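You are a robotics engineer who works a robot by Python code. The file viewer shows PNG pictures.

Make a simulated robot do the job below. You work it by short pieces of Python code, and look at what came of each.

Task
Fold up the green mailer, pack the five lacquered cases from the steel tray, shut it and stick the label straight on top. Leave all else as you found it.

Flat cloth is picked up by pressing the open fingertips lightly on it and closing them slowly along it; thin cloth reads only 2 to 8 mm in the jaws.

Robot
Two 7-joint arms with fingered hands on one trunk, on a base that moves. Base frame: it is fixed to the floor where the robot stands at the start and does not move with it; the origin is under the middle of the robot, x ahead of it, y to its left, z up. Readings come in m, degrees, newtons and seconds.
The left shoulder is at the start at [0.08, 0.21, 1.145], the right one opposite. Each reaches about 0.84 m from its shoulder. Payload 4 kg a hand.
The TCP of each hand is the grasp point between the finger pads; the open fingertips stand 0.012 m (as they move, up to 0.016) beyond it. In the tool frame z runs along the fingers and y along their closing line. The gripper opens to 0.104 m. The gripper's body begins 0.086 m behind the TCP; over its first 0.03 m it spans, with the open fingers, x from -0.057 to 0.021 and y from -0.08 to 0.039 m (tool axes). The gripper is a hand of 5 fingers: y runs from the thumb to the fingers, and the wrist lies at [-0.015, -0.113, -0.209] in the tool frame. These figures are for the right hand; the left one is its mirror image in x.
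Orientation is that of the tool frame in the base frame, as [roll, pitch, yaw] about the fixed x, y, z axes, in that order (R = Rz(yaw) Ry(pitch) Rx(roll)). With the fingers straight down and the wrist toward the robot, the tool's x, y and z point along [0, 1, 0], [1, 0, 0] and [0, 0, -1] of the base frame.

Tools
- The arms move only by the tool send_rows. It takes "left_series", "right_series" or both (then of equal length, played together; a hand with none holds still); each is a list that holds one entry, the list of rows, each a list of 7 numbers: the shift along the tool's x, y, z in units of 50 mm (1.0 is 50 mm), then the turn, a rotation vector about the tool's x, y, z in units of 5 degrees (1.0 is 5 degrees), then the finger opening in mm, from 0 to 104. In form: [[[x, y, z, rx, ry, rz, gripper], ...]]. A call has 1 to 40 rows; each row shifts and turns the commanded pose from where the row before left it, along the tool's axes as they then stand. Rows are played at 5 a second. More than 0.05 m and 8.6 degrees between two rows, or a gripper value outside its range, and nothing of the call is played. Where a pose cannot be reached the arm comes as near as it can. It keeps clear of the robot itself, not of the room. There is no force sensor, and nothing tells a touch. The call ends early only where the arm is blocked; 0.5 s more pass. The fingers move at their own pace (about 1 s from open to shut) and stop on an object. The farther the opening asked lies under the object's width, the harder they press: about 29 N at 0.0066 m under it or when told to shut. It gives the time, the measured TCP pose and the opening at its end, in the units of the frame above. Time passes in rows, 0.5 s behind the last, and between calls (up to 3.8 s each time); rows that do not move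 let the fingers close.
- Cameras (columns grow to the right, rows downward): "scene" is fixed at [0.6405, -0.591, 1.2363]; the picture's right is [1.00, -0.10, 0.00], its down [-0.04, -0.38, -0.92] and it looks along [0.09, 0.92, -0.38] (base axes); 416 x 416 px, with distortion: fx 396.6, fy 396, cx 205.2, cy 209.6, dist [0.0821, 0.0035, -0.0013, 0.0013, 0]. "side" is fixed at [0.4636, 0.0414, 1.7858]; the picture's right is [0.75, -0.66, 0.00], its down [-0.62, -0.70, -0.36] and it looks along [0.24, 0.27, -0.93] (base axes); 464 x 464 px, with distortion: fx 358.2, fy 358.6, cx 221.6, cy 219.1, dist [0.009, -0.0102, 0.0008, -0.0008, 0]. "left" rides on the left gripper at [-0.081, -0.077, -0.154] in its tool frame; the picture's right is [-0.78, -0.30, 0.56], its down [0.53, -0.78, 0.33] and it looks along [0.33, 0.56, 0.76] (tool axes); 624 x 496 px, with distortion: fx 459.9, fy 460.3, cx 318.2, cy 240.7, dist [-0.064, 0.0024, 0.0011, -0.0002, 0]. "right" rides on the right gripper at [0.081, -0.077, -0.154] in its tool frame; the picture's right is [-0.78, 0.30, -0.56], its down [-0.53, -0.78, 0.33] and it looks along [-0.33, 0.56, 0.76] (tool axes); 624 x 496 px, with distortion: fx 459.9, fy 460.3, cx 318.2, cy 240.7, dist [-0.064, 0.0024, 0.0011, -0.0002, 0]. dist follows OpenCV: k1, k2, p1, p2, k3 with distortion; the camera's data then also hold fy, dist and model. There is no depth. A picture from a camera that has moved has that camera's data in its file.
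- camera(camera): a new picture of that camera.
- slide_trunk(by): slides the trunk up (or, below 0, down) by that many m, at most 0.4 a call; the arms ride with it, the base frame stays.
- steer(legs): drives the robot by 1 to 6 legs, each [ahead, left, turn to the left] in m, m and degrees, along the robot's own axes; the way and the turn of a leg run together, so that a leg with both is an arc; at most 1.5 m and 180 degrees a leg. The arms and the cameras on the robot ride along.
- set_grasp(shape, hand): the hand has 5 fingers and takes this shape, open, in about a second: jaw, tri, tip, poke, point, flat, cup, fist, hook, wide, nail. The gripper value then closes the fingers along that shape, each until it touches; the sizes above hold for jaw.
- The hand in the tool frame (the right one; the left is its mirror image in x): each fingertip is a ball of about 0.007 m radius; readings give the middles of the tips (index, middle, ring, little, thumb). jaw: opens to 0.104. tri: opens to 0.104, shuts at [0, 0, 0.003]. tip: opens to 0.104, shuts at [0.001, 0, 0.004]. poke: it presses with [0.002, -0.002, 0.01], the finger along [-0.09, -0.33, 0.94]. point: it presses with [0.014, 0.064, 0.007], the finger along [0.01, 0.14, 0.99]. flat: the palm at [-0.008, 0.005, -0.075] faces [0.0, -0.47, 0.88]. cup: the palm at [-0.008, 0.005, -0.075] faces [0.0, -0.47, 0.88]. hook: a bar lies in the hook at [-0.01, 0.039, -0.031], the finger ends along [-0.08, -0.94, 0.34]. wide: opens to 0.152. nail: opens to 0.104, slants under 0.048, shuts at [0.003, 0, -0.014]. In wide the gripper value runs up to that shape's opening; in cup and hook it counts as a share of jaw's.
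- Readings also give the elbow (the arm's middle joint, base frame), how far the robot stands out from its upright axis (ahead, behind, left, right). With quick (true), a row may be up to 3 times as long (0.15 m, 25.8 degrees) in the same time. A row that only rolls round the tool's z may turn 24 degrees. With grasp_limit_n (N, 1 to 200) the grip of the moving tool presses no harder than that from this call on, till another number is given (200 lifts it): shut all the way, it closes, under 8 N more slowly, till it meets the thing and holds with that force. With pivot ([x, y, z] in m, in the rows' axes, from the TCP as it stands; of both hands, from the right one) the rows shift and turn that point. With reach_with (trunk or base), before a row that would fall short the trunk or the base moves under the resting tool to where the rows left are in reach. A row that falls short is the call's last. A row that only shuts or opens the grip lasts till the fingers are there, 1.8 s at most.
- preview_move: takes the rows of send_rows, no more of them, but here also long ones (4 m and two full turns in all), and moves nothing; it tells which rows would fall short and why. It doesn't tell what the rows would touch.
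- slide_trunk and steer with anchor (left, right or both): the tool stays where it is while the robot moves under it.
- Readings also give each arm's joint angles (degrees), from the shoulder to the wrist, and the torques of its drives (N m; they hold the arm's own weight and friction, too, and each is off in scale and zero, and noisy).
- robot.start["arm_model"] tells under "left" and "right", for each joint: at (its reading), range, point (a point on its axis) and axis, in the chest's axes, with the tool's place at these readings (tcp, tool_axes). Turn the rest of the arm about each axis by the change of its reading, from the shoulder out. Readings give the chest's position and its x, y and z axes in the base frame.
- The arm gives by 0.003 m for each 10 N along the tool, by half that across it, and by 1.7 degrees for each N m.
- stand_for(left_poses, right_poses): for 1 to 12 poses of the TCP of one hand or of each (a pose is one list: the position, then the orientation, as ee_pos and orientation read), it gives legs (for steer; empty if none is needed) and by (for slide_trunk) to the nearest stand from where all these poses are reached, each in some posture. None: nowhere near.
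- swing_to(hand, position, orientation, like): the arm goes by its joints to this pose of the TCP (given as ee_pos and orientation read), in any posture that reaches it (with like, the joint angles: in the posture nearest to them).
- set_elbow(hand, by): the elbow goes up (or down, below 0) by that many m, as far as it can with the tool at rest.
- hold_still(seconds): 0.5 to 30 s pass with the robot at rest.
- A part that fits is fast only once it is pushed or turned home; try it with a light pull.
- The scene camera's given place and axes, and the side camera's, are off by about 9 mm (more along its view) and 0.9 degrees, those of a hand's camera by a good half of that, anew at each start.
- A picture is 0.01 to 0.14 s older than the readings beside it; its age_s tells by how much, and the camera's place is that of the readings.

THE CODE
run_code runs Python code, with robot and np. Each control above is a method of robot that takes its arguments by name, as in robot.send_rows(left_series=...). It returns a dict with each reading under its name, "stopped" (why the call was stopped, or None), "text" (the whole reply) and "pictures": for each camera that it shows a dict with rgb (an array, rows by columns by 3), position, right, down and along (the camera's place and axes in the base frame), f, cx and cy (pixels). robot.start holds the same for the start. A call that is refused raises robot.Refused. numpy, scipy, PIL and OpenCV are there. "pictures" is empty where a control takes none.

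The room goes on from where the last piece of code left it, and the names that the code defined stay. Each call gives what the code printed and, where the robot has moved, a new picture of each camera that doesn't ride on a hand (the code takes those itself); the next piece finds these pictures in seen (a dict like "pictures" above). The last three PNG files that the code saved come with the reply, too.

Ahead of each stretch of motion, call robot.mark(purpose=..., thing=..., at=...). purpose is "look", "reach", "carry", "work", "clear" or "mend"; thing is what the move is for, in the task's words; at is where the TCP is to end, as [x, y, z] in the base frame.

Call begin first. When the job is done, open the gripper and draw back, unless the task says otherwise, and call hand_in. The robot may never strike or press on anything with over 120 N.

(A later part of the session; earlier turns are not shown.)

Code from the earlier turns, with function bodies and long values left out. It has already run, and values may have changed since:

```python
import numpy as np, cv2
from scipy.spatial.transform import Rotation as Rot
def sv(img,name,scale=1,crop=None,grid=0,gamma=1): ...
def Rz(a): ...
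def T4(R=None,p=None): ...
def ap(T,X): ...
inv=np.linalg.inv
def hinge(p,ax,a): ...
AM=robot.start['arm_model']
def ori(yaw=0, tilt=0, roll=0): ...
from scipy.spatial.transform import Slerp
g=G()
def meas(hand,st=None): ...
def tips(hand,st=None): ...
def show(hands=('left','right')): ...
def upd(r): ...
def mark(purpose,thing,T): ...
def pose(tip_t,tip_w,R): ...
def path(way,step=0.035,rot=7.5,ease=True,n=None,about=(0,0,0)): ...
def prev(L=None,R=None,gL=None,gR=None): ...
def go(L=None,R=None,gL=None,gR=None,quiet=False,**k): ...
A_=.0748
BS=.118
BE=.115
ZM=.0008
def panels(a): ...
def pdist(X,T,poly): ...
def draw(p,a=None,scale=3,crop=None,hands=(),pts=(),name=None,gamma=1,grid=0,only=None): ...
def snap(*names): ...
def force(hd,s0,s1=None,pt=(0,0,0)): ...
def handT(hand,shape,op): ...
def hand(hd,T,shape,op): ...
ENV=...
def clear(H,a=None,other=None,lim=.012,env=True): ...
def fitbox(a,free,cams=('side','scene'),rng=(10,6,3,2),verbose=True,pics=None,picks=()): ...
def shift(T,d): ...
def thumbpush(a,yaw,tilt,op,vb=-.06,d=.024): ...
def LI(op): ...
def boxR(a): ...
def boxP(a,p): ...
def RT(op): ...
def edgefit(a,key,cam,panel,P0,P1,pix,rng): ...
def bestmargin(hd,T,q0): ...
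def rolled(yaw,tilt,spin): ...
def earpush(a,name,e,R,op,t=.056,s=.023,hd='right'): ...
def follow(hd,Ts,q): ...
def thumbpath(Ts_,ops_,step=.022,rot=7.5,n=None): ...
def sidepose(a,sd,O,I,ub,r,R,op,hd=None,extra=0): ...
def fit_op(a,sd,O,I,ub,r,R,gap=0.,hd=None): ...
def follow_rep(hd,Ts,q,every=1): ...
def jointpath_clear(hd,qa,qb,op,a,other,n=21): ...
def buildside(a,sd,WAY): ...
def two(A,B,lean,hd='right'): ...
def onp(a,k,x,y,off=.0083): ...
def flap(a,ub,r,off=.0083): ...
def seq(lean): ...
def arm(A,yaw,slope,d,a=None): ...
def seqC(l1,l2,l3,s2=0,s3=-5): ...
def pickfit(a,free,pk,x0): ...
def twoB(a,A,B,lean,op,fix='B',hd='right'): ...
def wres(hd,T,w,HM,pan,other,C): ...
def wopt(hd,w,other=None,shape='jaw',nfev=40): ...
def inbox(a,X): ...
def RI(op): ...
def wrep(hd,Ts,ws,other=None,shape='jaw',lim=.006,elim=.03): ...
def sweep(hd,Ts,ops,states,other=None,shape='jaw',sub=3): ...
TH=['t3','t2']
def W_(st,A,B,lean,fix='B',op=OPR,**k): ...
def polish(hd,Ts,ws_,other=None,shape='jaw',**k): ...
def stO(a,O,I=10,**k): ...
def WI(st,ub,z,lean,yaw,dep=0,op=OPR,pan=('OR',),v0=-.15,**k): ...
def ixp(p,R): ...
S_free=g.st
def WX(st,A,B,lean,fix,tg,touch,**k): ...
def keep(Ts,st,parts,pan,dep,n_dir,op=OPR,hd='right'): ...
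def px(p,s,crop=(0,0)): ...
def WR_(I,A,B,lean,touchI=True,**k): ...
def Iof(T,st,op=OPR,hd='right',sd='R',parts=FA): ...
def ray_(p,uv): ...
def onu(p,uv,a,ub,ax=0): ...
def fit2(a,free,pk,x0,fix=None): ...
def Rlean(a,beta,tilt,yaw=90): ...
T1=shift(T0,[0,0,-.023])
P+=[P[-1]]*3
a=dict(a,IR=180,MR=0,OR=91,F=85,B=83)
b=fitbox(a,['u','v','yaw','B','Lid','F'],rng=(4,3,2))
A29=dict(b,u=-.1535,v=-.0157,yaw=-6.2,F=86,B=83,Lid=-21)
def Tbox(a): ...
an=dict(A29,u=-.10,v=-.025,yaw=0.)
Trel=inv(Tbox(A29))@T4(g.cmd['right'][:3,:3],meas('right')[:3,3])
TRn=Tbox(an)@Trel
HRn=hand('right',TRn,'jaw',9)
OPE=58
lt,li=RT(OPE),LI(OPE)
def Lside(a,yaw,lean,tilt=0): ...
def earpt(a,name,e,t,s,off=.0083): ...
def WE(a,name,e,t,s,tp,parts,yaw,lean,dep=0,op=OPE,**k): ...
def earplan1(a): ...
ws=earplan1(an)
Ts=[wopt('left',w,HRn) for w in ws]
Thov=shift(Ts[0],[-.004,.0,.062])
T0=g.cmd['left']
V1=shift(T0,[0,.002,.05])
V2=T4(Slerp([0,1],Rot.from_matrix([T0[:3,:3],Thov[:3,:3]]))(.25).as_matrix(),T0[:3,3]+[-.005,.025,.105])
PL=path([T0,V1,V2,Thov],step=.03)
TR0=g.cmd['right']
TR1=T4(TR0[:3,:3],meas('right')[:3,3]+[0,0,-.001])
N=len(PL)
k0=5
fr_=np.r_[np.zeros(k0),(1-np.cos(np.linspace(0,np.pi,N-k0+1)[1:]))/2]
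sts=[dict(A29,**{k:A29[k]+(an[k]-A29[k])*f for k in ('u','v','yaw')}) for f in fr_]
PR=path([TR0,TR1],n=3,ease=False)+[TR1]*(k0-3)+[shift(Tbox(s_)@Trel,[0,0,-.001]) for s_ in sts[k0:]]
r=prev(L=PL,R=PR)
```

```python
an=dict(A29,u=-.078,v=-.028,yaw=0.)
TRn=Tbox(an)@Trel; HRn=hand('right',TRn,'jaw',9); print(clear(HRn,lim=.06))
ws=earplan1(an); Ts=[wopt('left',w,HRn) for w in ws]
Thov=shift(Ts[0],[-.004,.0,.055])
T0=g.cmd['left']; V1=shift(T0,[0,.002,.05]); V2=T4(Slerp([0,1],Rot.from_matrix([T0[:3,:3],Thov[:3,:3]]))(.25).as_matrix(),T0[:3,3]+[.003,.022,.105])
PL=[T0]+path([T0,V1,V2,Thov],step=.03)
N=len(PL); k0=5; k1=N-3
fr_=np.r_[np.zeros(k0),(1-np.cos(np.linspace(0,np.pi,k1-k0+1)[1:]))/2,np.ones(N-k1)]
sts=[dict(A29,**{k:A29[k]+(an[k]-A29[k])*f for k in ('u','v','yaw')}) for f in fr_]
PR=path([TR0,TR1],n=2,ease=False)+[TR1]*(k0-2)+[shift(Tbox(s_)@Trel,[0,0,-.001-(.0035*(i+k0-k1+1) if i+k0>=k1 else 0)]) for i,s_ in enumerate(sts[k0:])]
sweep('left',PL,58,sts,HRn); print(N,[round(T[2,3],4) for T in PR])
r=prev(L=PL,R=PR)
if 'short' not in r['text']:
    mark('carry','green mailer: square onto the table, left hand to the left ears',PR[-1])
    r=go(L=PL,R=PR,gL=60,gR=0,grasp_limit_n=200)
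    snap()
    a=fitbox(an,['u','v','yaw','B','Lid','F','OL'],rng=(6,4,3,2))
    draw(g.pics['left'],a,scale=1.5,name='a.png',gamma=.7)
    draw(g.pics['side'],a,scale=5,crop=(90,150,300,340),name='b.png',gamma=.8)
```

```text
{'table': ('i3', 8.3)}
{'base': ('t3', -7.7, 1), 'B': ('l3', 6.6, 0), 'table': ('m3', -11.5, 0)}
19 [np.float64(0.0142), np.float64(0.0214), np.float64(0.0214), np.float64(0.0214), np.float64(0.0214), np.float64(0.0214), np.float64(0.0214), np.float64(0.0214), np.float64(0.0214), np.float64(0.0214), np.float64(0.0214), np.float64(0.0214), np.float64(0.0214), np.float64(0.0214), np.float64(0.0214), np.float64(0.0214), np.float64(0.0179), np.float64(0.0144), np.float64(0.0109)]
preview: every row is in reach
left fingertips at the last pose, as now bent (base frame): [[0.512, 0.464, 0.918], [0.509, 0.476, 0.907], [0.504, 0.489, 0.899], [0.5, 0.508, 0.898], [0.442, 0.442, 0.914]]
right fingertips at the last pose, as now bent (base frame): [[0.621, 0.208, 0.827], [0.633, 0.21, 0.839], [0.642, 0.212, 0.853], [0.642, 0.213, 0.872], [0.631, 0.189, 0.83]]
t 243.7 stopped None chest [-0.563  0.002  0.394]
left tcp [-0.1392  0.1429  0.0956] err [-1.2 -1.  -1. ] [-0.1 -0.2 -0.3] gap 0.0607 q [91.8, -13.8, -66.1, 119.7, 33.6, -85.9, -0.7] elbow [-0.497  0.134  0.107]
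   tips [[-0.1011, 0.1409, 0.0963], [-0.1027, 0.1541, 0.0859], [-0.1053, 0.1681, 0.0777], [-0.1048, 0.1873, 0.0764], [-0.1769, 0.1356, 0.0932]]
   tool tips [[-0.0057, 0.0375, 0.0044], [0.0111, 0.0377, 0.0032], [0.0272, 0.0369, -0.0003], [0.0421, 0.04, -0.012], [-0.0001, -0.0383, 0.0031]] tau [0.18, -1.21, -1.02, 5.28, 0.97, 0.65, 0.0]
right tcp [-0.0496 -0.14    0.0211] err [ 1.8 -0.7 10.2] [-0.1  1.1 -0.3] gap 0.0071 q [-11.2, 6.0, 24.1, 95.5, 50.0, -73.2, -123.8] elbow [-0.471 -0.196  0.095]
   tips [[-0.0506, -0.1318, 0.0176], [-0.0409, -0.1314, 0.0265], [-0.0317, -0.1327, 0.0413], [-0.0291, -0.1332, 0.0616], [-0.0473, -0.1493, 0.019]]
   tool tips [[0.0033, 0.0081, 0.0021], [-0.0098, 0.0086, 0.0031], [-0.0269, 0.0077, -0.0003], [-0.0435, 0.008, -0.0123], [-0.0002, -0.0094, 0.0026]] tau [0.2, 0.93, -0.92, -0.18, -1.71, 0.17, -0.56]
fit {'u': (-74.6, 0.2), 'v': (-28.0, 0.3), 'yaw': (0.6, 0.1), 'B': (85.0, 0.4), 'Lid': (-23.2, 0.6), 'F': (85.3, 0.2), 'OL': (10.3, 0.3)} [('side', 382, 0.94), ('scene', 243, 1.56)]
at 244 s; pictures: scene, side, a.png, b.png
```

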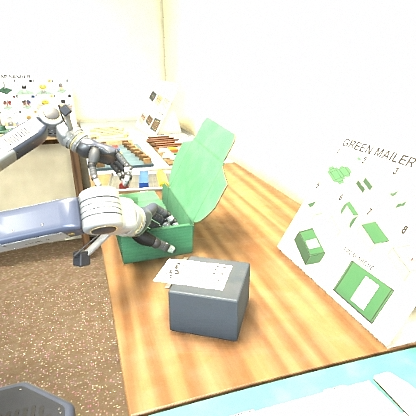

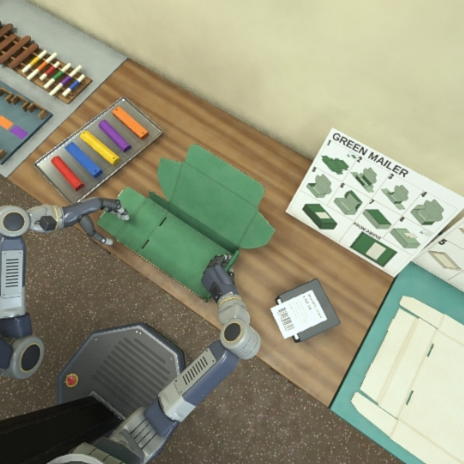

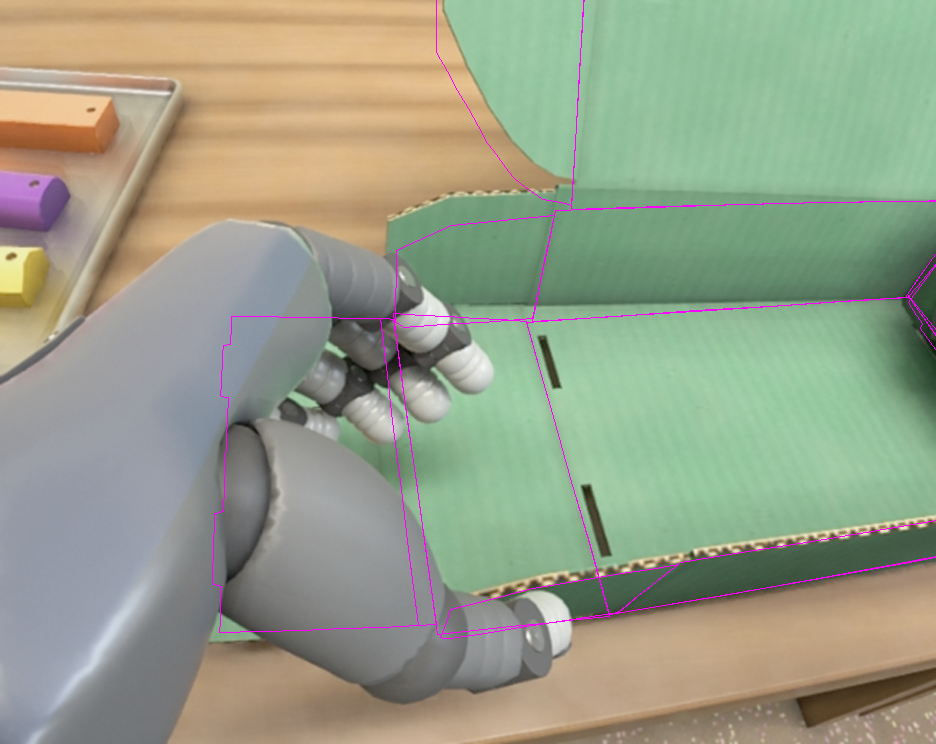

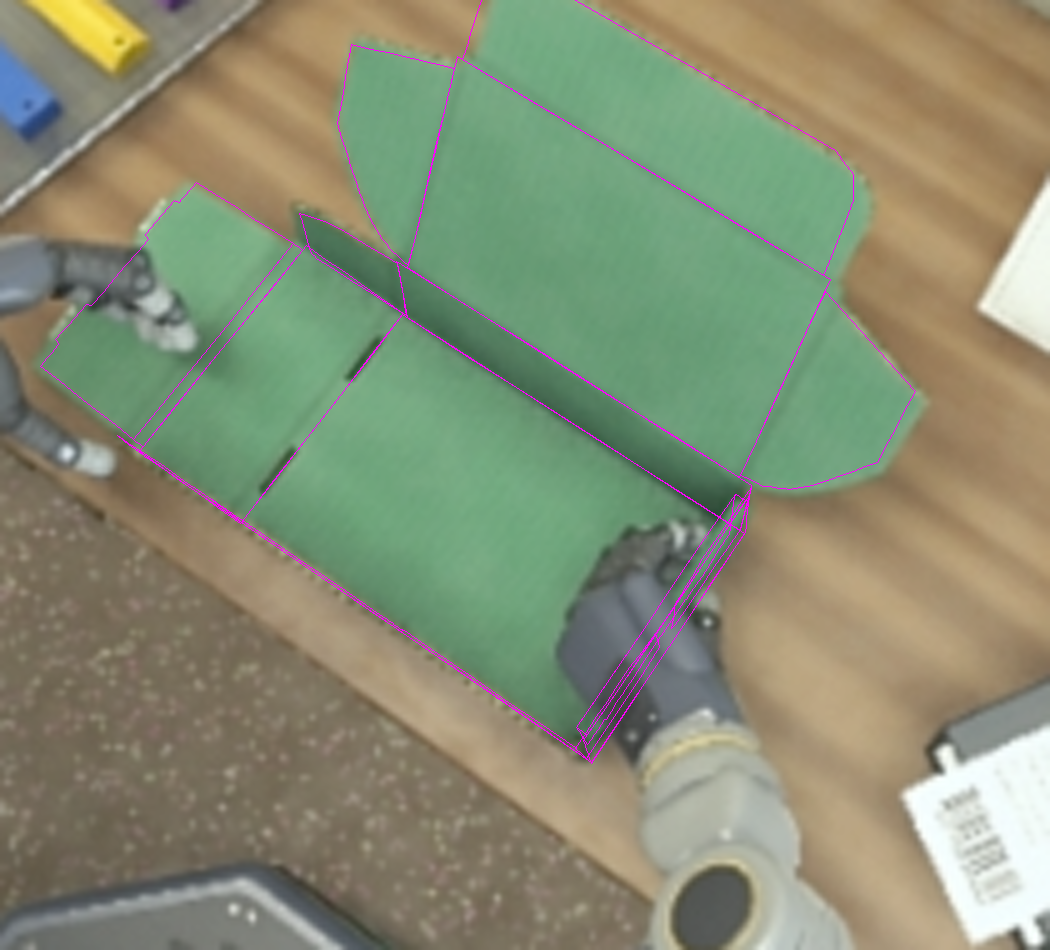

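```python
a=fitbox(dict(a,OL=0,roll=4,z=.008),['u','v','z','roll','yaw','B','Lid','F','OL','Tuck'],rng=(6,4,3,2))
pk=[('left','B',(.144,.115),px((556,187),1.5)),('left','eBL',(.1255,.185),px((388,217),1.5)),('left','base',(.0748,.118),px((529,306),1.5)),('left','base',(.0748,-.1115),px((908,297),1.5))]
b=fit2(a,['u','v','z','roll'],pk,[a['u']*1e3,a['v']*1e3,a['z']*1e3,a['roll']])
draw(g.pics['left'],a,scale=1.5,name='a.png',gamma=.7)
draw(g.pics['scene'],a,scale=5,crop=(70,110,270,290),name='b.png',gamma=1.3)
draw(g.pics['right'],a,scale=1.5,name='c.png',gamma=.7)
```

```text
fit {'u': (-74.9, 0.1), 'v': (-26.2, 0.3), 'z': (6.1, 0.2), 'roll': (3.4, 0.1), 'yaw': (1.0, 0.0), 'B': (86.7, 0.3), 'Lid': (-24.2, 0.4), 'F': (84.8, 0.2), 'OL': (1.6, 0.3), 'Tuck': (-3.6, 0.7)} [('side', 408, 0.51), ('scene', 278, 0.54)]
{'u': -82.6, 'v': -20.7, 'z': 17.0, 'roll': 2.9} [ 4.4 -1.8 -0.4  3.  -4.1 -0.1 -0.8 -1.6]
at 244 s; pictures: a.png, b.png, c.png
```

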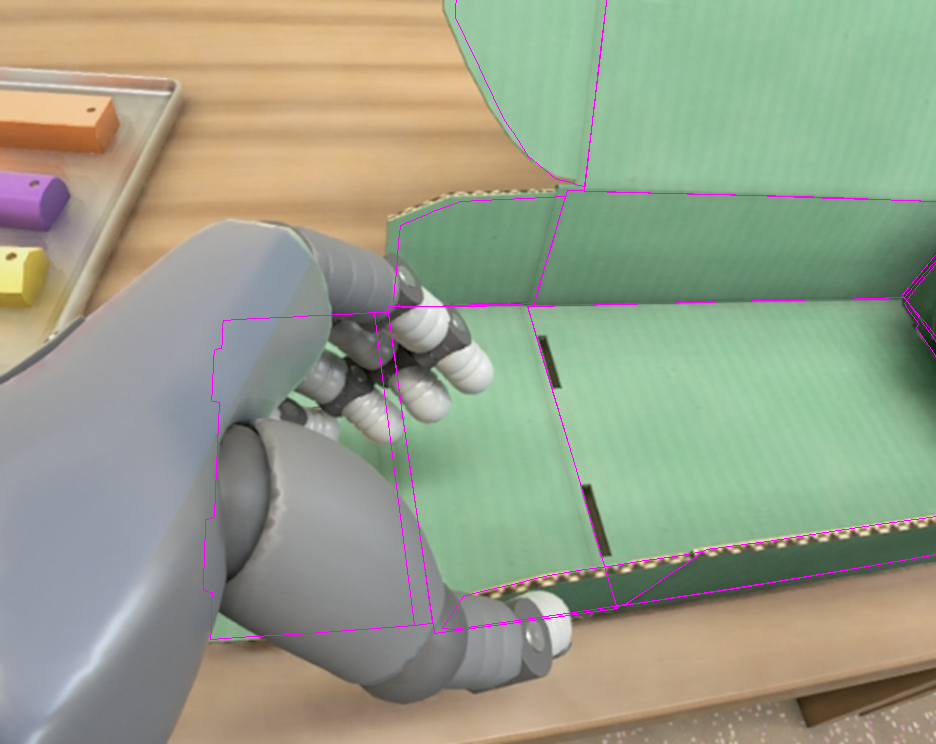

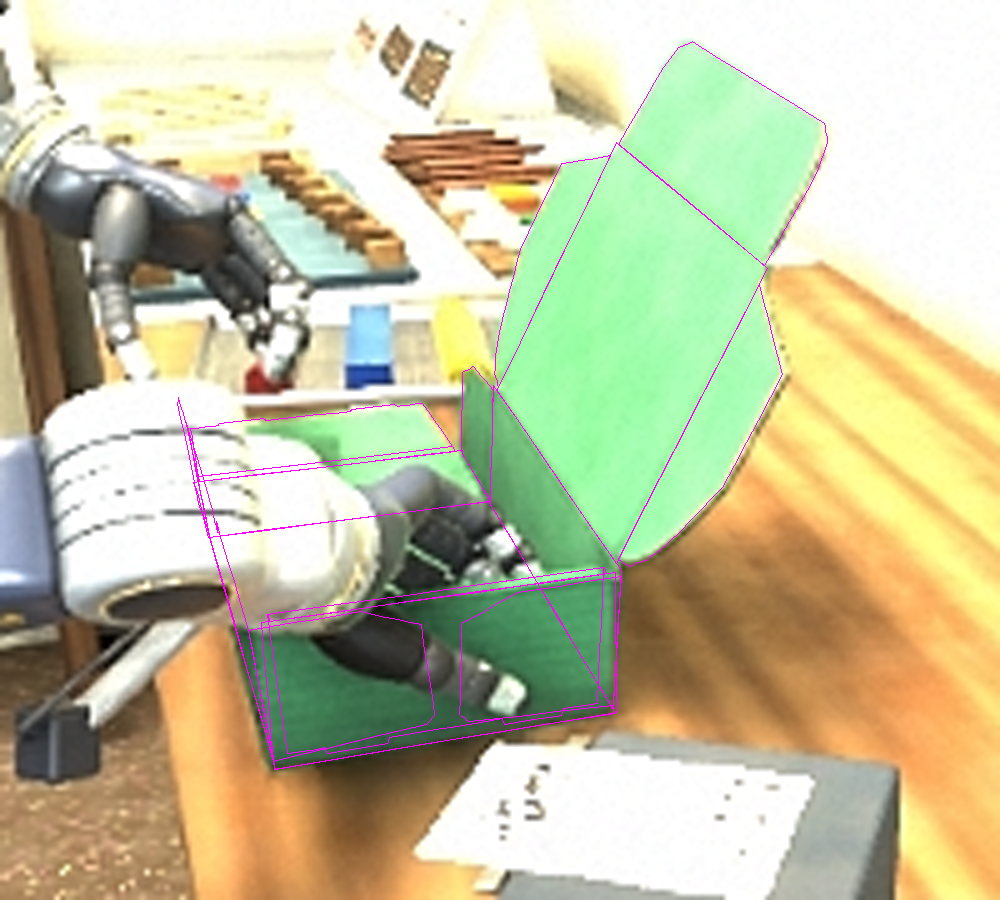

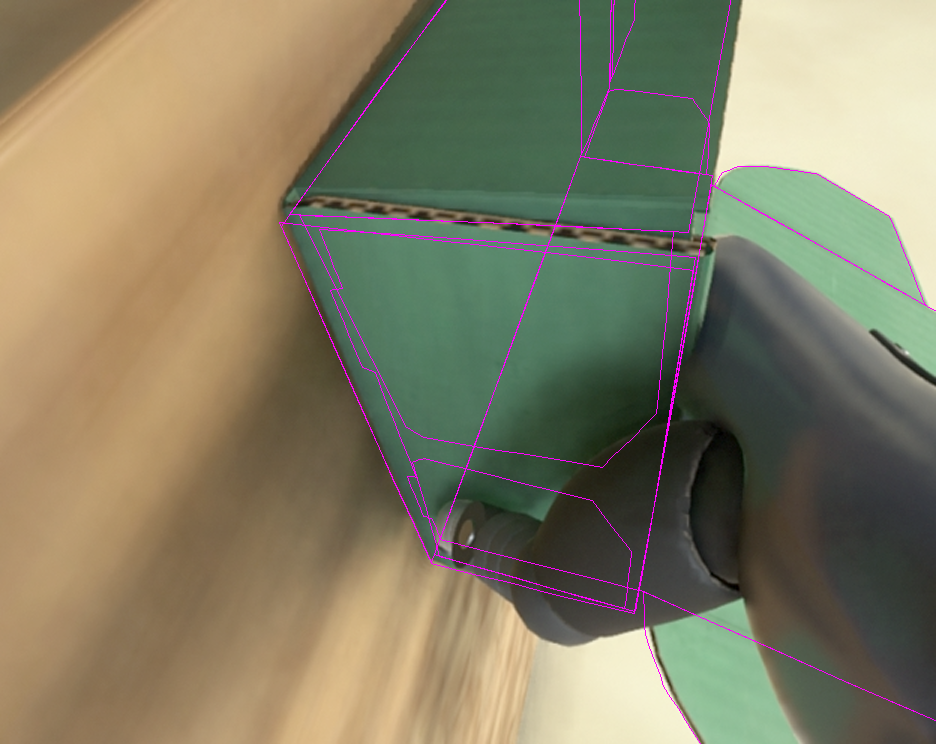

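```python
a=dict(a,B=86,F=85,eBL=2,eFL=0); A30=dict(a)
HRn=hand('right',meas('right'),'jaw',7); OPE=60; lt,li=RT(OPE),LI(OPE)
def earplan1(a):
    return [WE(a,'eFL',0,.050,.040,lt,TH,8,42,-.006,op=OPE),WE(a,'eFL',30,.051,.040,lt,TH,8,45,op=OPE),WE(a,'eFL',62,.052,.040,lt,TH,6,48,op=OPE),WE(a,'eFL',95,.053,.040,lt,TH,2,50,op=OPE),WE(a,'eFL',127,.055,.040,lt,TH,2,50,op=OPE)]
ws=earplan1(a); Ts=[wopt('left',w,HRn) for w in ws]; wrep('left',Ts,ws,HRn,lim=.012); WE1=Ts
P1=path([g.cmd['left'],shift(Ts[0],[-.003,0,.012]),Ts[1],Ts[2],Ts[3],Ts[4]],step=.02)
P1=path([g.cmd['left'],Ts[0]],step=.022)+path(Ts,step=.018)
sweep('left',P1[:4],OPE,a,HRn)
# way back out, toward the back ear
Tout=shift(Ts[3],boxR(a)@[.004,.058,.004])
P2=path([Ts[4],shift(Ts[3],boxR(a)@[-.012,.012,0]),shift(Ts[2],boxR(a)@[0,.02,.004]),Tout],step=.022)
print(len(P1),len(P2))
r=prev(L=P1+[P1[-1]]*8+P2)
if 'short' not in r['text']:
    mark('work','green mailer: front left ear in',P1[-1])
    r=go(L=P1+[P1[-1]]*8)
    snap()
    b=fitbox(dict(a,eFL=125),['u','v','z','roll','yaw','B','F'],rng=(4,3,2))
    draw(g.pics['left'],b,scale=1.5,name='a.png',gamma=.7)
    draw(g.pics['side'],b,scale=5,crop=(90,150,300,340),name='b.png',gamma=.8)
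```

```text
0 (9, 0, -42) th [-93 162  55] ix [-18 167  58] {'eFL': ('t3', 6.0), 'ML': ('r3', 10.7), 'IL': ('l3', 8.8)}
1 (9, 0, -45) th [-60 161  58] ix [ 15 166  61] {'eFL': ('t3', -0.0), 'IL': ('l3', 9.6)}
2 (7, 0, -48) th [-36 144  59] ix [ 39 147  63] {'eFL': ('t3', -0.0), 'OL': ('l3', 11.5), 'ML': ('l3', 10.3), 'IL': ('l3', 10.3)}
3 (2, 6, -49) th [-25 116  59] ix [ 49 118  67] {'eFL': ('t3', 0.0), 'eBL': ('m1', 4.8)}
4 (3, 0, -50) th [-30  85  56] ix [45 83 60] {'B': ('m2', 9.3), 'eFL': ('t3', 0.0), 'eBL': ('m1', 5.0), 'OL': ('l3', 11.8)}
{'eFL': ('t3', 6.0, 3)}
14 7
preview: every row is in reach
left fingertips at the last pose, as now bent (base frame): [[0.586, 0.489, 0.891], [0.583, 0.501, 0.879], [0.579, 0.513, 0.869], [0.576, 0.532, 0.866], [0.514, 0.468, 0.882]]
t 248.2 stopped None chest [-0.562  0.002  0.394]
left tcp [-0.0692  0.0636  0.0564] err [-0.9  1.  -1.5] [-0.1 -0.1 -0.2] gap 0.0603 q [67.4, 11.8, -73.3, 98.7, 48.6, -53.9, 19.9] elbow [-0.48   0.272  0.095]
   tips [[-0.0314, 0.0584, 0.0581], [-0.0318, 0.0701, 0.046], [-0.0332, 0.0831, 0.0358], [-0.031, 0.1018, 0.0319], [-0.1074, 0.0592, 0.0544]]
   tool tips [[-0.0057, 0.0375, 0.0044], [0.0111, 0.0377, 0.0032], [0.0272, 0.0369, -0.0003], [0.0421, 0.04, -0.012], [-0.0001, -0.0383, 0.0031]] tau [-0.27, 3.09, 1.1, 6.32, 0.64, 0.69, 0.0]
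fit {'u': (-73.8, 0.2), 'v': (-26.6, 0.2), 'z': (6.5, 0.2), 'roll': (3.6, 0.1), 'yaw': (0.9, 0.1), 'B': (86.8, 0.1), 'F': (85.4, 0.3)} [('side', 367, 0.94), ('scene', 262, 0.89)]
at 248 s; pictures: scene, side, a.png, b.png
```

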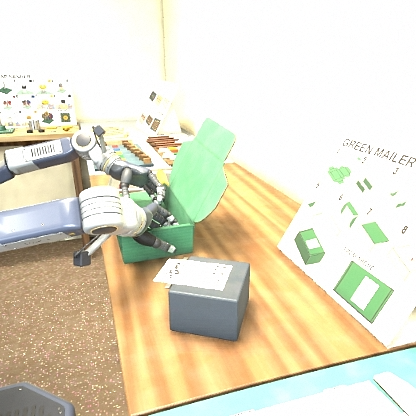

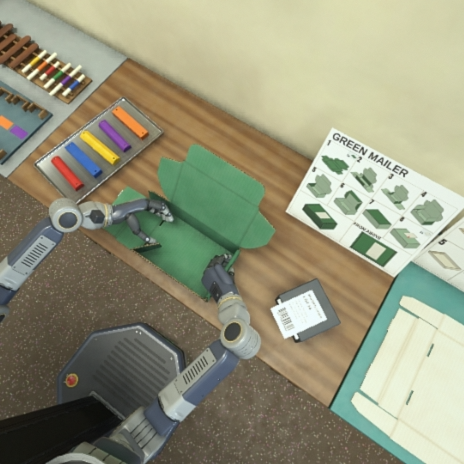

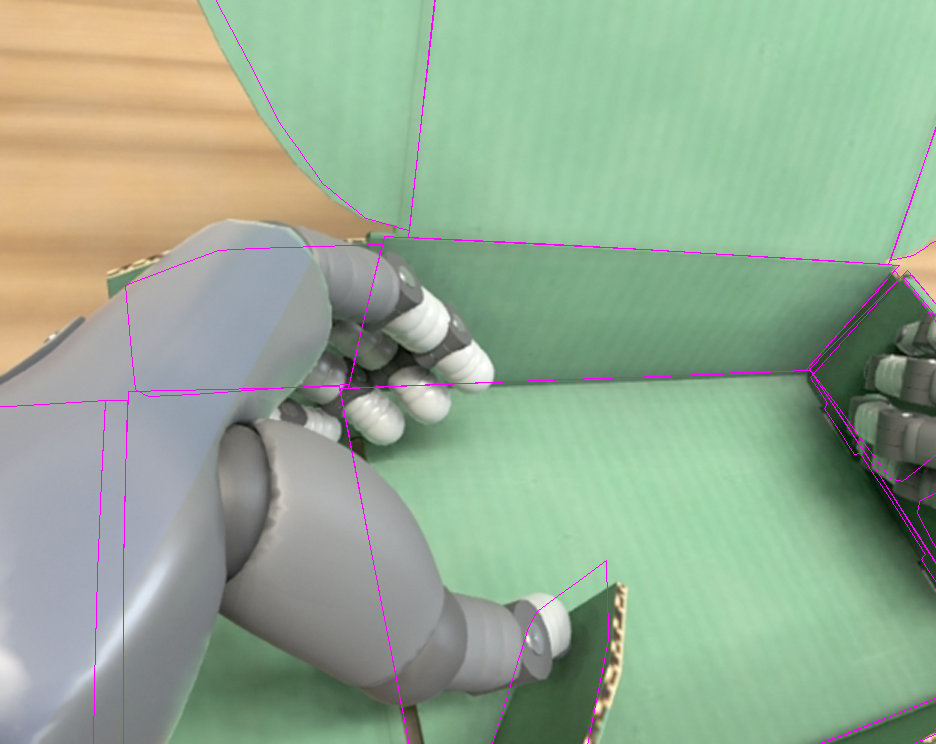

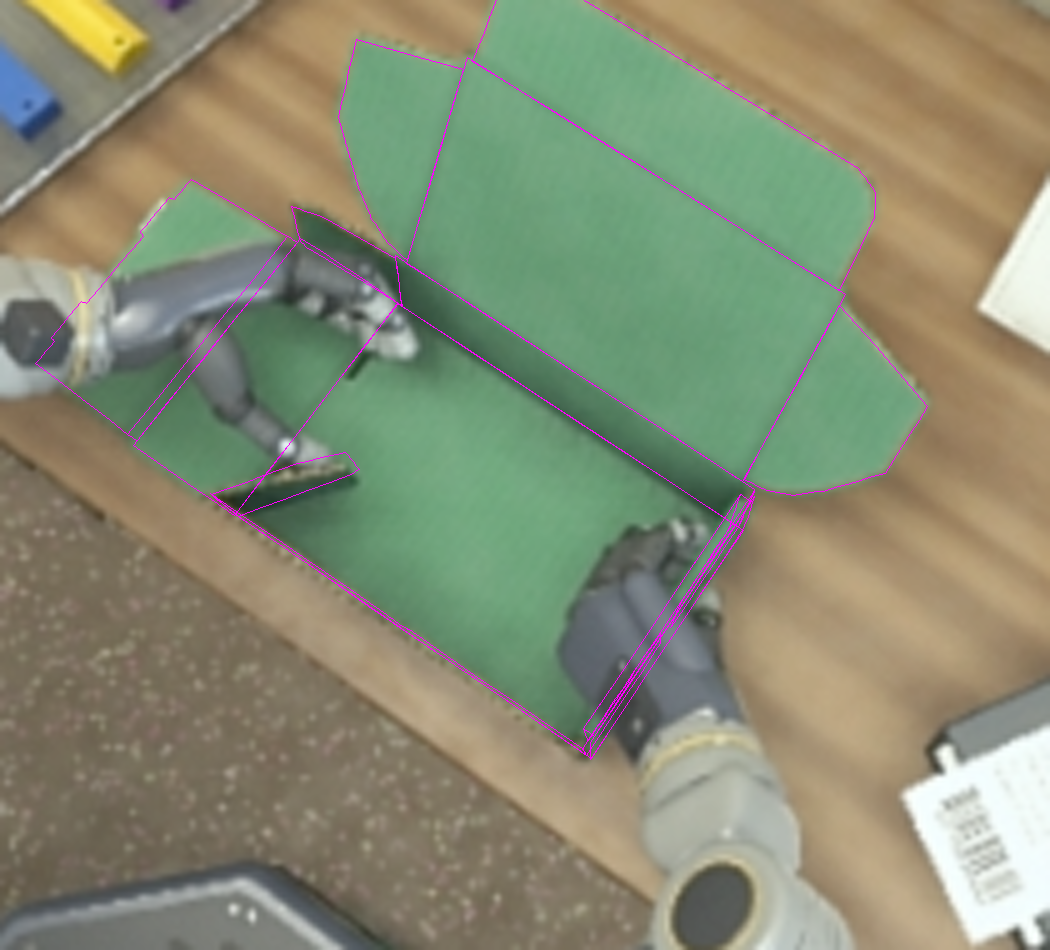

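```python
a=dict(b,eFL=60,eBL=2,B=86.5,F=85.3); A31=dict(a)
IXL=['i3','m3']
def earplan2(a):
    k=dict(op=OPE,skip=('eFL',))
    return [WE(a,'eBL',2,.054,.042,li,IXL,-8,46,-.005,**k),WE(a,'eBL',30,.054,.041,li,IXL,-16,48,**k),WE(a,'eBL',58,.054,.040,li,IXL,-19,50,**k),WE(a,'eBL',80,.054,.040,li,IXL,-14,50,**k),WE(a,'eBL',102,.054,.040,li,IXL,-7,50,**k),WE(a,'eBL',129,.053,.040,li,IXL,0,50,**k)]
ws=earplan2(a); Ts=[wopt('left',w,HRn) for w in ws]; wrep('left',Ts,ws,HRn,lim=.009); WE2=Ts
def eof(T,st,name,op,hd='left',e0=50):
    HM=handT(hd,'jaw',op); X=ap(T,HM[0])
    for e in np.arange(140,e0,-1.):
        s_=dict(st); s_[name]=e; Tp,poly=panels(s_)[name]; d=pdist(X,Tp,poly)-HM[1]
        if d.min()<0: j=d.argmin(); y=ap(inv(Tp),X[j]); return int(e),str(HM[2][j]),'t',round(abs(y[1])-BE,3),'s',round(abs(y[0])-A_,3),'side',round(y[2],4)
    return None
P2=path(Ts,step=.016)
for T in P2: print(eof(T,a,'eBL',OPE,e0=0),eof(T,a,'eFL',OPE))
O1=shift(WE1[4],boxR(a)@[0,.04,.002]); O2=pose(li,boxP(a,[.052,.185,.068]),Lside(a,0,47)); O3=pose(li,boxP(a,[.080,.203,.068]),Ts[0][:3,:3]); O4=pose(li,boxP(a,[.094,.192,.066]),Ts[0][:3,:3])
P1=path([g.cmd['left'],O1,O2,O3,O4,Ts[0]],step=.024)
sweep('left',P1,OPE,a,HRn); print(len(P1),len(P2))
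for T in P1: print((inbox(a,ap(T,lt))*1e3).round(),(inbox(a,ap(T,li))*1e3).round(),clear(hand('left',T,'jaw',OPE),a,lim=.008,env=False))
```

```text
0 (-7, 0, -46) th [ 15 182  56] ix [ 88 166  59] {'eBL': ('i3', 5.0)}
1 (-15, 0, -48) th [-14 188  56] ix [ 57 163  60] {'eBL': ('i3', 0.0), 'IL': ('l3', 5.3)}
2 (-18, 0, -50) th [-34 176  55] ix [ 36 147  59] {'eBL': ('i3', 0.0), 'OL': ('l3', 5.4), 'ML': ('l3', 5.0), 'IL': ('l3', 5.4)}
3 (-13, 0, -50) th [-46 152  55] ix [ 25 129  59] {'eBL': ('i3', 0.0), 'OL': ('l3', 5.6)}
4 (-6, 0, -50) th [-51 122  54] ix [ 23 108  57] {'eFL': ('t3', -7.2), 'eBL': ('i3', 0.0), 'OL': ('l3', 6.2)}
5 (1, 0, -50) th [-44  89  51] ix [31 85 55] {'eFL': ('t0', -8.0), 'eBL': ('i3', 0.1), 'OL': ('l3', 6.1)}
(3, 'i3', 't', np.float64(0.054), 's', np.float64(0.042), 'side', np.float64(-0.0064)) None
(16, 'i3', 't', np.float64(0.053), 's', np.float64(0.042), 'side', np.float64(-0.0061)) None
(31, 'i3', 't', np.float64(0.055), 's', np.float64(0.041), 'side', np.float64(-0.0062)) None
(48, 'i3', 't', np.float64(0.054), 's', np.float64(0.04), 'side', np.float64(-0.0069)) None
(62, 'i3', 't', np.float64(0.054), 's', np.float64(0.04), 'side', np.float64(-0.0062)) None
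(76, 'i3', 't', np.float64(0.054), 's', np.float64(0.04), 'side', np.float64(-0.0068)) None
(88, 'i3', 't', np.float64(0.054), 's', np.float64(0.04), 'side', np.float64(-0.0064)) (58, 't3', 't', np.float64(0.04), 's', np.float64(0.036), 'side', np.float64(-0.0072))
(100, 'i3', 't', np.float64(0.054), 's', np.float64(0.04), 'side', np.float64(-0.006)) (83, 't3', 't', np.float64(0.029), 's', np.float64(0.037), 'side', np.float64(-0.0071))
(113, 'i3', 't', np.float64(0.054), 's', np.float64(0.04), 'side', np.float64(-0.0066)) (115, 't3', 't', np.float64(0.028), 's', np.float64(0.037), 'side', np.float64(-0.0071))
(123, 'i3', 't', np.float64(0.053), 's', np.float64(0.04), 'side', np.float64(-0.0066)) (130, 't3', 't', np.float64(0.036), 's', np.float64(0.036), 'side', np.float64(-0.0071))
(128, 'i3', 't', np.float64(0.053), 's', np.float64(0.04), 'side', np.float64(-0.0061)) (135, 't3', 't', np.float64(0.041), 's', np.float64(0.036), 'side', np.float64(-0.0073))
{'eFL': ('t2', -9.3, 1), 'eBL': ('m1', 4.0, 2), 'table': ('l3', 27.3, 0)}
10 11
[-31.  95.  57.] [44. 92. 60.] {'eFL': ('t2', -3.4), 'eBL': ('m1', 5.6)}
[-31. 112.  57.] [ 44. 110.  61.] {'eFL': ('t2', -9.3), 'eBL': ('m1', 5.0)}
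[-31. 135.  59.] [ 44. 133.  63.] {'eFL': ('t3', -8.5), 'eBL': ('m1', 4.1)}
[-29. 159.  62.] [ 46. 156.  65.] {'eFL': ('t3', 7.7), 'eBL': ('m2', 6.0)}
[-25. 181.  64.] [ 50. 177.  68.] {}
[-17. 202.  65.] [ 58. 193.  68.] {}
[  4. 218.  65.] [ 78. 203.  68.] {}
[ 20. 206.  62.] [ 94. 191.  66.] {}
[ 19. 192.  59.] [ 92. 176.  62.] {}
[ 15. 182.  56.] [ 88. 166.  59.] {'eBL': ('i3', 5.0)}
at 248 s; pictures: none, as the robot has not moved
```

```python
k=dict(op=OPE,skip=('eFL',))
w5=WE(a,'eBL',129,.047,.040,li,IXL,-1,50,**k); T5=wopt('left',w5,HRn)
w4=WE(a,'eBL',102,.050,.040,li,IXL,-9,50,**k); T4_=wopt('left',w4,HRn)
P2=path(WE2[:4]+[T4_,T5],step=.017)
for T in P2[-5:]: print(eof(T,a,'eBL',OPE,e0=0),eof(T,a,'eFL',OPE))
P=P1+P2+[P2[-1]]*14
r=prev(L=P)
if 'short' not in r['text']:
    mark('work','green mailer: back left ear in',P[-1])
    r=go(L=P)
    snap()
    b=fitbox(dict(a,eFL=128,eBL=128),['u','v','z','roll','yaw','B','F'],rng=(4,3,2))
    draw(g.pics['left'],b,scale=1.5,name='a.png',gamma=.7)
    draw(g.pics['side'],b,scale=5,crop=(90,150,300,340),name='b.png',gamma=.8)
```

```text
(81, 'i3', 't', np.float64(0.054), 's', np.float64(0.04), 'side', np.float64(-0.0064)) None
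(96, 'i3', 't', np.float64(0.05), 's', np.float64(0.04), 'side', np.float64(-0.0066)) (70, 't3', 't', np.float64(0.037), 's', np.float64(0.036), 'side', np.float64(-0.0069))
(110, 'i3', 't', np.float64(0.049), 's', np.float64(0.04), 'side', np.float64(-0.0061)) (101, 't3', 't', np.float64(0.032), 's', np.float64(0.036), 'side', np.float64(-0.0074))
(122, 'i3', 't', np.float64(0.047), 's', np.float64(0.04), 'side', np.float64(-0.0065)) (119, 't3', 't', np.float64(0.038), 's', np.float64(0.035), 'side', np.float64(-0.0069))
(128, 'i3', 't', np.float64(0.047), 's', np.float64(0.04), 'side', np.float64(-0.0062)) (126, 't3', 't', np.float64(0.043), 's', np.float64(0.035), 'side', np.float64(-0.0072))
preview: every row is in reach
left fingertips at the last pose, as now bent (base frame): [[0.591, 0.4, 0.876], [0.589, 0.411, 0.863], [0.586, 0.423, 0.853], [0.584, 0.442, 0.849], [0.517, 0.386, 0.871]]
t 256.0 stopped None chest [-0.562  0.002  0.394]
left tcp [-0.078   0.0691  0.0501] err [-1.8  0.2 -2.9] [-0.   0.1  0.1] gap 0.0598 q [71.3, 10.0, -74.0, 98.0, 51.9, -56.3, 13.5] elbow [-0.484  0.264  0.098]
   tips [[-0.0404, 0.0627, 0.0519], [-0.0403, 0.0743, 0.0398], [-0.0413, 0.0872, 0.0295], [-0.0384, 0.1058, 0.0255], [-0.1163, 0.066, 0.048]]
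   tool tips [[-0.0057, 0.0375, 0.0044], [0.0111, 0.0377, 0.0032], [0.0272, 0.0369, -0.0003], [0.0421, 0.04, -0.012], [-0.0001, -0.0383, 0.0031]] tau [-0.55, 2.12, 0.58, 6.07, 0.73, 0.64, -0.05]
fit {'u': (-73.8, 0.2), 'v': (-26.6, 0.2), 'z': (6.4, 0.2), 'roll': (3.5, 0.1), 'yaw': (1.4, 0.0), 'B': (86.8, 0.1), 'F': (85.2, 0.2)} [('side', 378, 0.53), ('scene', 265, 0.99)]
at 256 s; pictures: scene, side, a.png, b.png
```

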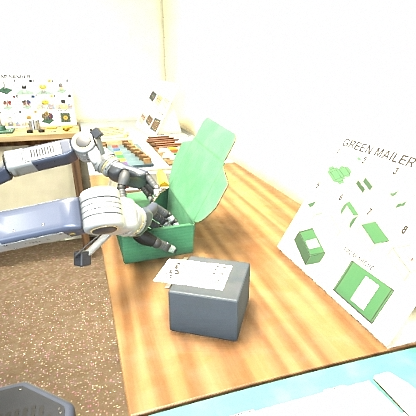

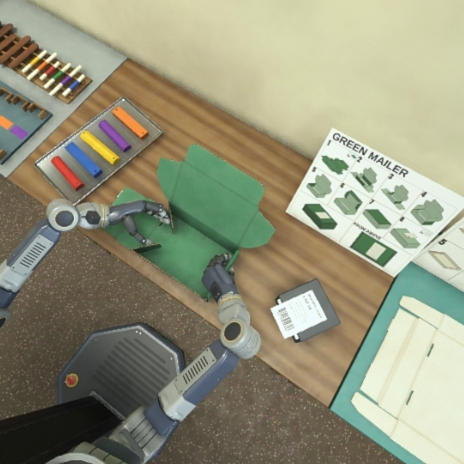

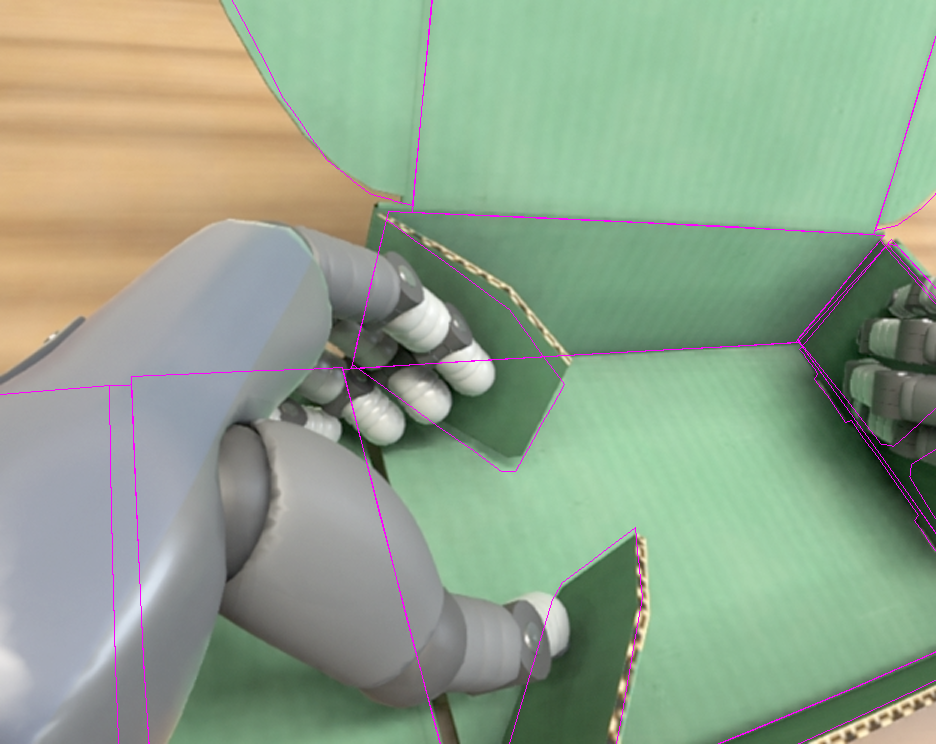

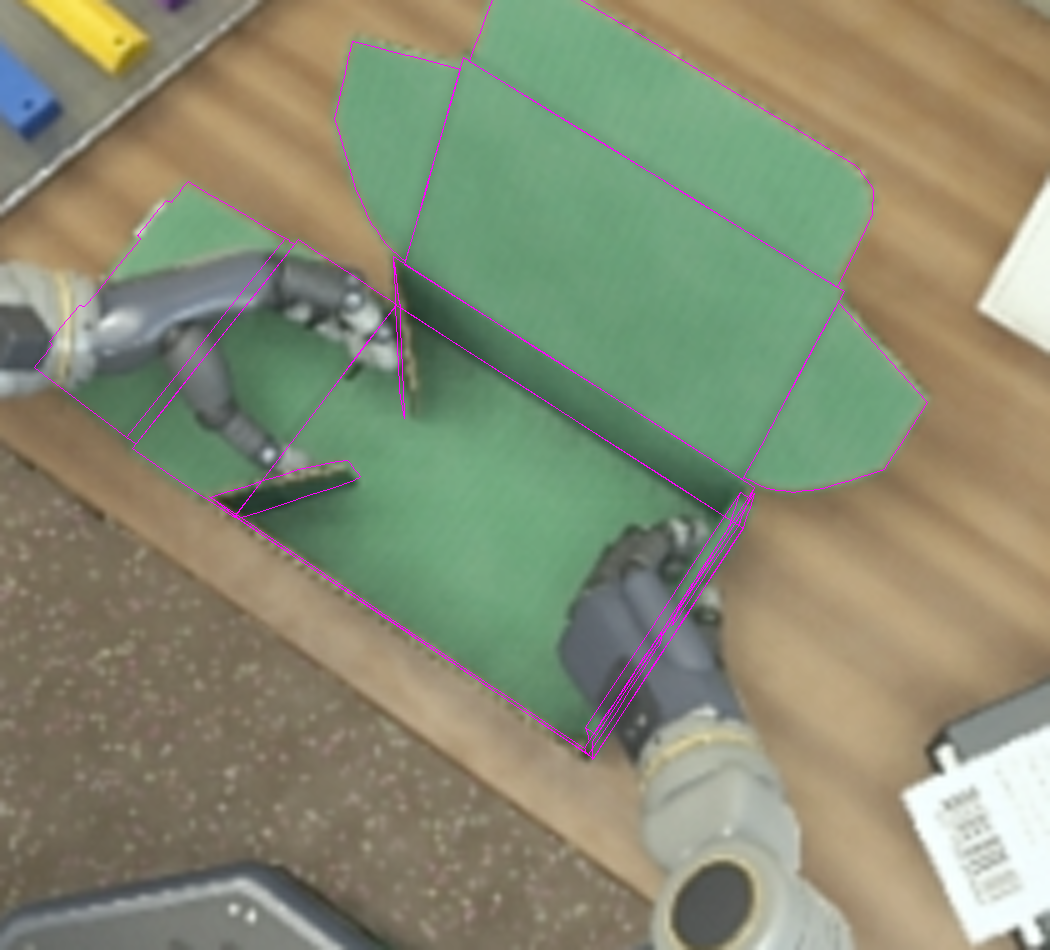

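```python
a=dict(b); A32=dict(a)
for d in (0,.003,.005):
    T=shift(meas('left'),boxR(a)@[0,-d,0]); print(d,eof(T,a,'eBL',OPE,e0=0),eof(T,a,'eFL',OPE))
T=shift(g.cmd['left'],boxR(a)@[0,-.0042,.001])
mark('work','green mailer: crease both left ears',T)
r=go(L=path([g.cmd['left'],T],n=2,ease=False))
upd(robot.hold_still(seconds=20)); show()
snap('left','side')
draw(g.pics['left'],dict(a,eFL=135,eBL=135),scale=1.5,name='a.png',gamma=.7)
```

```text
0 (128, 'i3', 't', np.float64(0.048), 's', np.float64(0.038), 'side', np.float64(-0.0064)) (126, 't3', 't', np.float64(0.042), 's', np.float64(0.032), 'side', np.float64(-0.0068))
0.003 (131, 'i3', 't', np.float64(0.049), 's', np.float64(0.038), 'side', np.float64(-0.0066)) (130, 't3', 't', np.float64(0.043), 's', np.float64(0.032), 'side', np.float64(-0.0074))
0.005 (133, 'i3', 't', np.float64(0.05), 's', np.float64(0.038), 'side', np.float64(-0.0069)) (131, 't3', 't', np.float64(0.044), 's', np.float64(0.032), 'side', np.float64(-0.0067))
t 257.0 stopped None chest [-0.562  0.002  0.394]
left tcp [-0.0765  0.065   0.0539] err [-0.4  0.3 -0.1] [-0.  -0.   0.1] gap 0.0622 q [70.6, 10.0, -74.1, 98.3, 51.1, -56.0, 14.4] elbow [-0.48   0.263  0.096]
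   tips [[-0.0384, 0.0583, 0.0558], [-0.0388, 0.0701, 0.0436], [-0.0397, 0.083, 0.0334], [-0.0368, 0.1016, 0.0294], [-0.1153, 0.0619, 0.0514]]
   tool tips [[-0.0058, 0.038, 0.0046], [0.0111, 0.0377, 0.0032], [0.0272, 0.0369, -0.0003], [0.0421, 0.04, -0.012], [0.0001, -0.0389, 0.0033]] tau [-0.59, 1.81, 0.59, 6.1, 0.82, 0.78, -0.05]
t 277.2 stopped None chest [-0.562  0.002  0.394]
left tcp [-0.0763  0.0648  0.0537] err [-0.2  0.1 -0.3] [-0.   0.   0.1] gap 0.0601 q [70.6, 10.0, -74.0, 98.3, 51.2, -56.0, 14.5] elbow [-0.48   0.263  0.096]
   tips [[-0.0396, 0.0588, 0.0568], [-0.0386, 0.07, 0.0434], [-0.0396, 0.0829, 0.0332], [-0.0367, 0.1015, 0.0292], [-0.115, 0.062, 0.0514]]
   tool tips [[-0.0064, 0.0367, 0.0033], [0.0111, 0.0377, 0.0032], [0.0272, 0.0369, -0.0003], [0.0421, 0.04, -0.012], [0.0001, -0.0387, 0.003]] tau [-0.31, 2.14, 0.8, 6.5, 0.76, 0.75, -0.03]
right tcp [-0.0496 -0.1398  0.0213] err [ 1.8 -0.5 10.4] [-0.1  1.2 -0.3] gap 0.007 q [-11.1, 6.2, 24.2, 95.2, 50.0, -73.1, -124.2] elbow [-0.469 -0.199  0.095]
   tips [[-0.0506, -0.1316, 0.0178], [-0.0409, -0.1312, 0.0267], [-0.0316, -0.1324, 0.0415], [-0.029, -0.133, 0.0618], [-0.0472, -0.1491, 0.0192]]
   tool tips [[0.0033, 0.0081, 0.0021], [-0.0098, 0.0086, 0.0031], [-0.0269, 0.0077, -0.0003], [-0.0435, 0.008, -0.0123], [-0.0002, -0.0094, 0.0026]] tau [-0.51, -0.03, -0.97, -0.79, -1.5, -0.53, -0.38]
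at 277 s; pictures: scene, side, a.png
```

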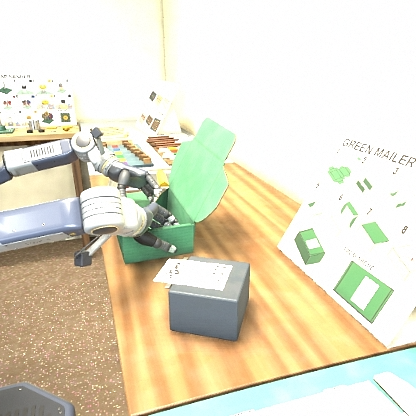

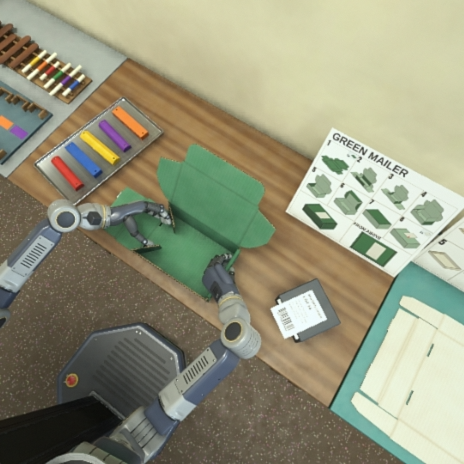

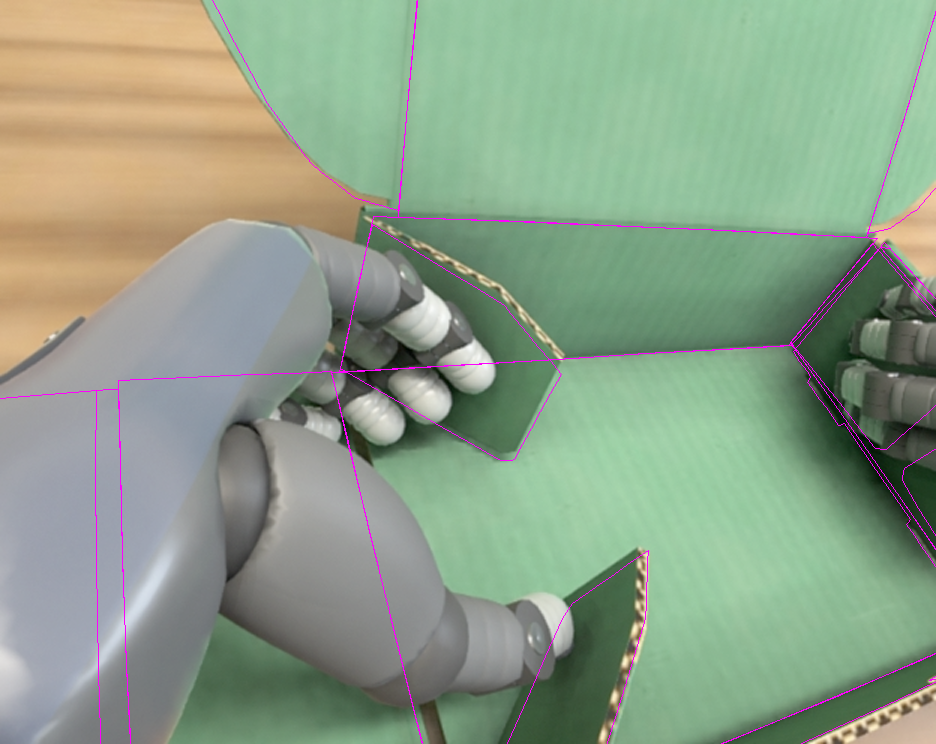

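```python
def rolled_state(a,r,**k):
    """box rolled about its right bottom edge"""
    r0=a.get('roll',0); pe=np.array([a['u'],a['v']])+Rz(a['yaw'])[:2,1]*(-BS*np.cos(np.radians(r0))); c=pe+Rz(a['yaw'])[:2,1]*BS*np.cos(np.radians(r))
    return dict(a,u=c[0],v=c[1],z=BS*np.sin(np.radians(r)),roll=r,**k)
a=dict(a,eBL=82,eFL=82,OL=1,IL=0)
edge=boxP(a,[0,-BS,0]); axu=boxR(a)@[1,0,0]
TR0=g.cmd['right']
def Rtilt(r): return hinge(edge,axu,r-3.5)@TR0
s12=rolled_state(a,12)
print(clear(hand('right',Rtilt(12),'jaw',7),lim=.05), inbox(a,ap(panels(s12)['IL'][0],[0,.264,ZM])))
lt,li=RT(40),LI(40)
Tpre=pose(li,boxP(a,[-.006,.282,.066]),Lside(a,8,68))
w=dict(a=s12,op=40,T=Tpre,tg=[(li,inbox(s12,ap(Tpre,li)),[.3,.5,.5])],me=.014,wR=.15,wp=0,mb=.008); Tpre=wopt('left',w,HRn); wrep('left',[Tpre],[w],HRn,lim=.02)
T0=g.cmd['left']; O1=shift(T0,boxR(a)@[0,.06,.008]); O2=pose(LI(50),boxP(a,[.022,.225,.078]),Lside(a,3,54)); O3=pose(li,boxP(a,[0,.278,.074]),Lside(a,7,64))
PL=path([T0,O1,O2,O3,Tpre],step=.028); N=len(PL); PL+=[PL[-1]]*3
gL=[60]*5+[40]*(len(PL)-5)
rs=[3.5]*(N-3)+list(3.5+8.5*(1-np.cos(np.linspace(0,np.pi,7)[1:]))/2)
PR=[Rtilt(r_) for r_ in rs]; print(len(PL),len(PR))
for T,o,r_ in zip(PL,gL,rs): print(o,round(r_,1),(inbox(a,ap(T,LI(o)))*1e3).round(),clear(hand('left',T,'jaw',o),rolled_state(a,r_),lim=.016))
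r=prev(L=PL,R=PR)
```

```text
{'table': ('i3', -1.0)} [-1.38777878e-17  2.55154464e-01  8.26925310e-02]
0 (10, 0, -60) th [-61 280  62] ix [ -6 284  67] {'tray': ('l2', 13.3)}
13 13
60 3.5 [37. 94. 58.] {'base': ('r3', 11.6), 'eFL': ('t2', -8.5), 'eBL': ('m2', -7.8), 'OL': ('l3', 7.1)}
60 3.5 [ 37. 114.  60.] {'eFL': ('t3', -6.4), 'eBL': ('i3', -8.0), 'OL': ('l3', 8.0)}
60 3.5 [ 37. 139.  64.] {'eBL': ('i3', 13.8), 'OL': ('l3', 9.6), 'ML': ('l3', 9.7), 'IL': ('l3', 11.7)}
60 3.5 [ 36. 165.  68.] {'IL': ('l3', 11.5)}
60 3.5 [ 33. 190.  74.] {'IL': ('l3', 14.2)}
40 3.5 [ 19. 215.  78.] {'IL': ('l3', 14.7)}
40 3.5 [ 13. 242.  78.] {}
40 4.1 [  5. 270.  76.] {}
40 5.6 [ -2. 280.  72.] {}
40 7.7 [ -6. 282.  67.] {'IL': ('t3', 12.2), 'tray': ('l2', 13.3)}
40 9.9 [ -6. 282.  67.] {'IL': ('t3', 14.0), 'tray': ('l2', 13.3)}
40 11.4 [ -6. 282.  67.] {'tray': ('l2', 13.3)}
40 12.0 [ -6. 282.  67.] {'tray': ('l2', 13.3)}
preview: every row is in reach
left fingertips at the last pose, as now bent (base frame): [[0.511, 0.581, 0.887], [0.508, 0.589, 0.872], [0.503, 0.599, 0.86], [0.499, 0.617, 0.853], [0.441, 0.555, 0.882]]
right fingertips at the last pose, as now bent (base frame): [[0.624, 0.207, 0.831], [0.633, 0.208, 0.839], [0.643, 0.207, 0.854], [0.645, 0.204, 0.873], [0.63, 0.19, 0.829]]
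at 277 s; pictures: scene, side
```

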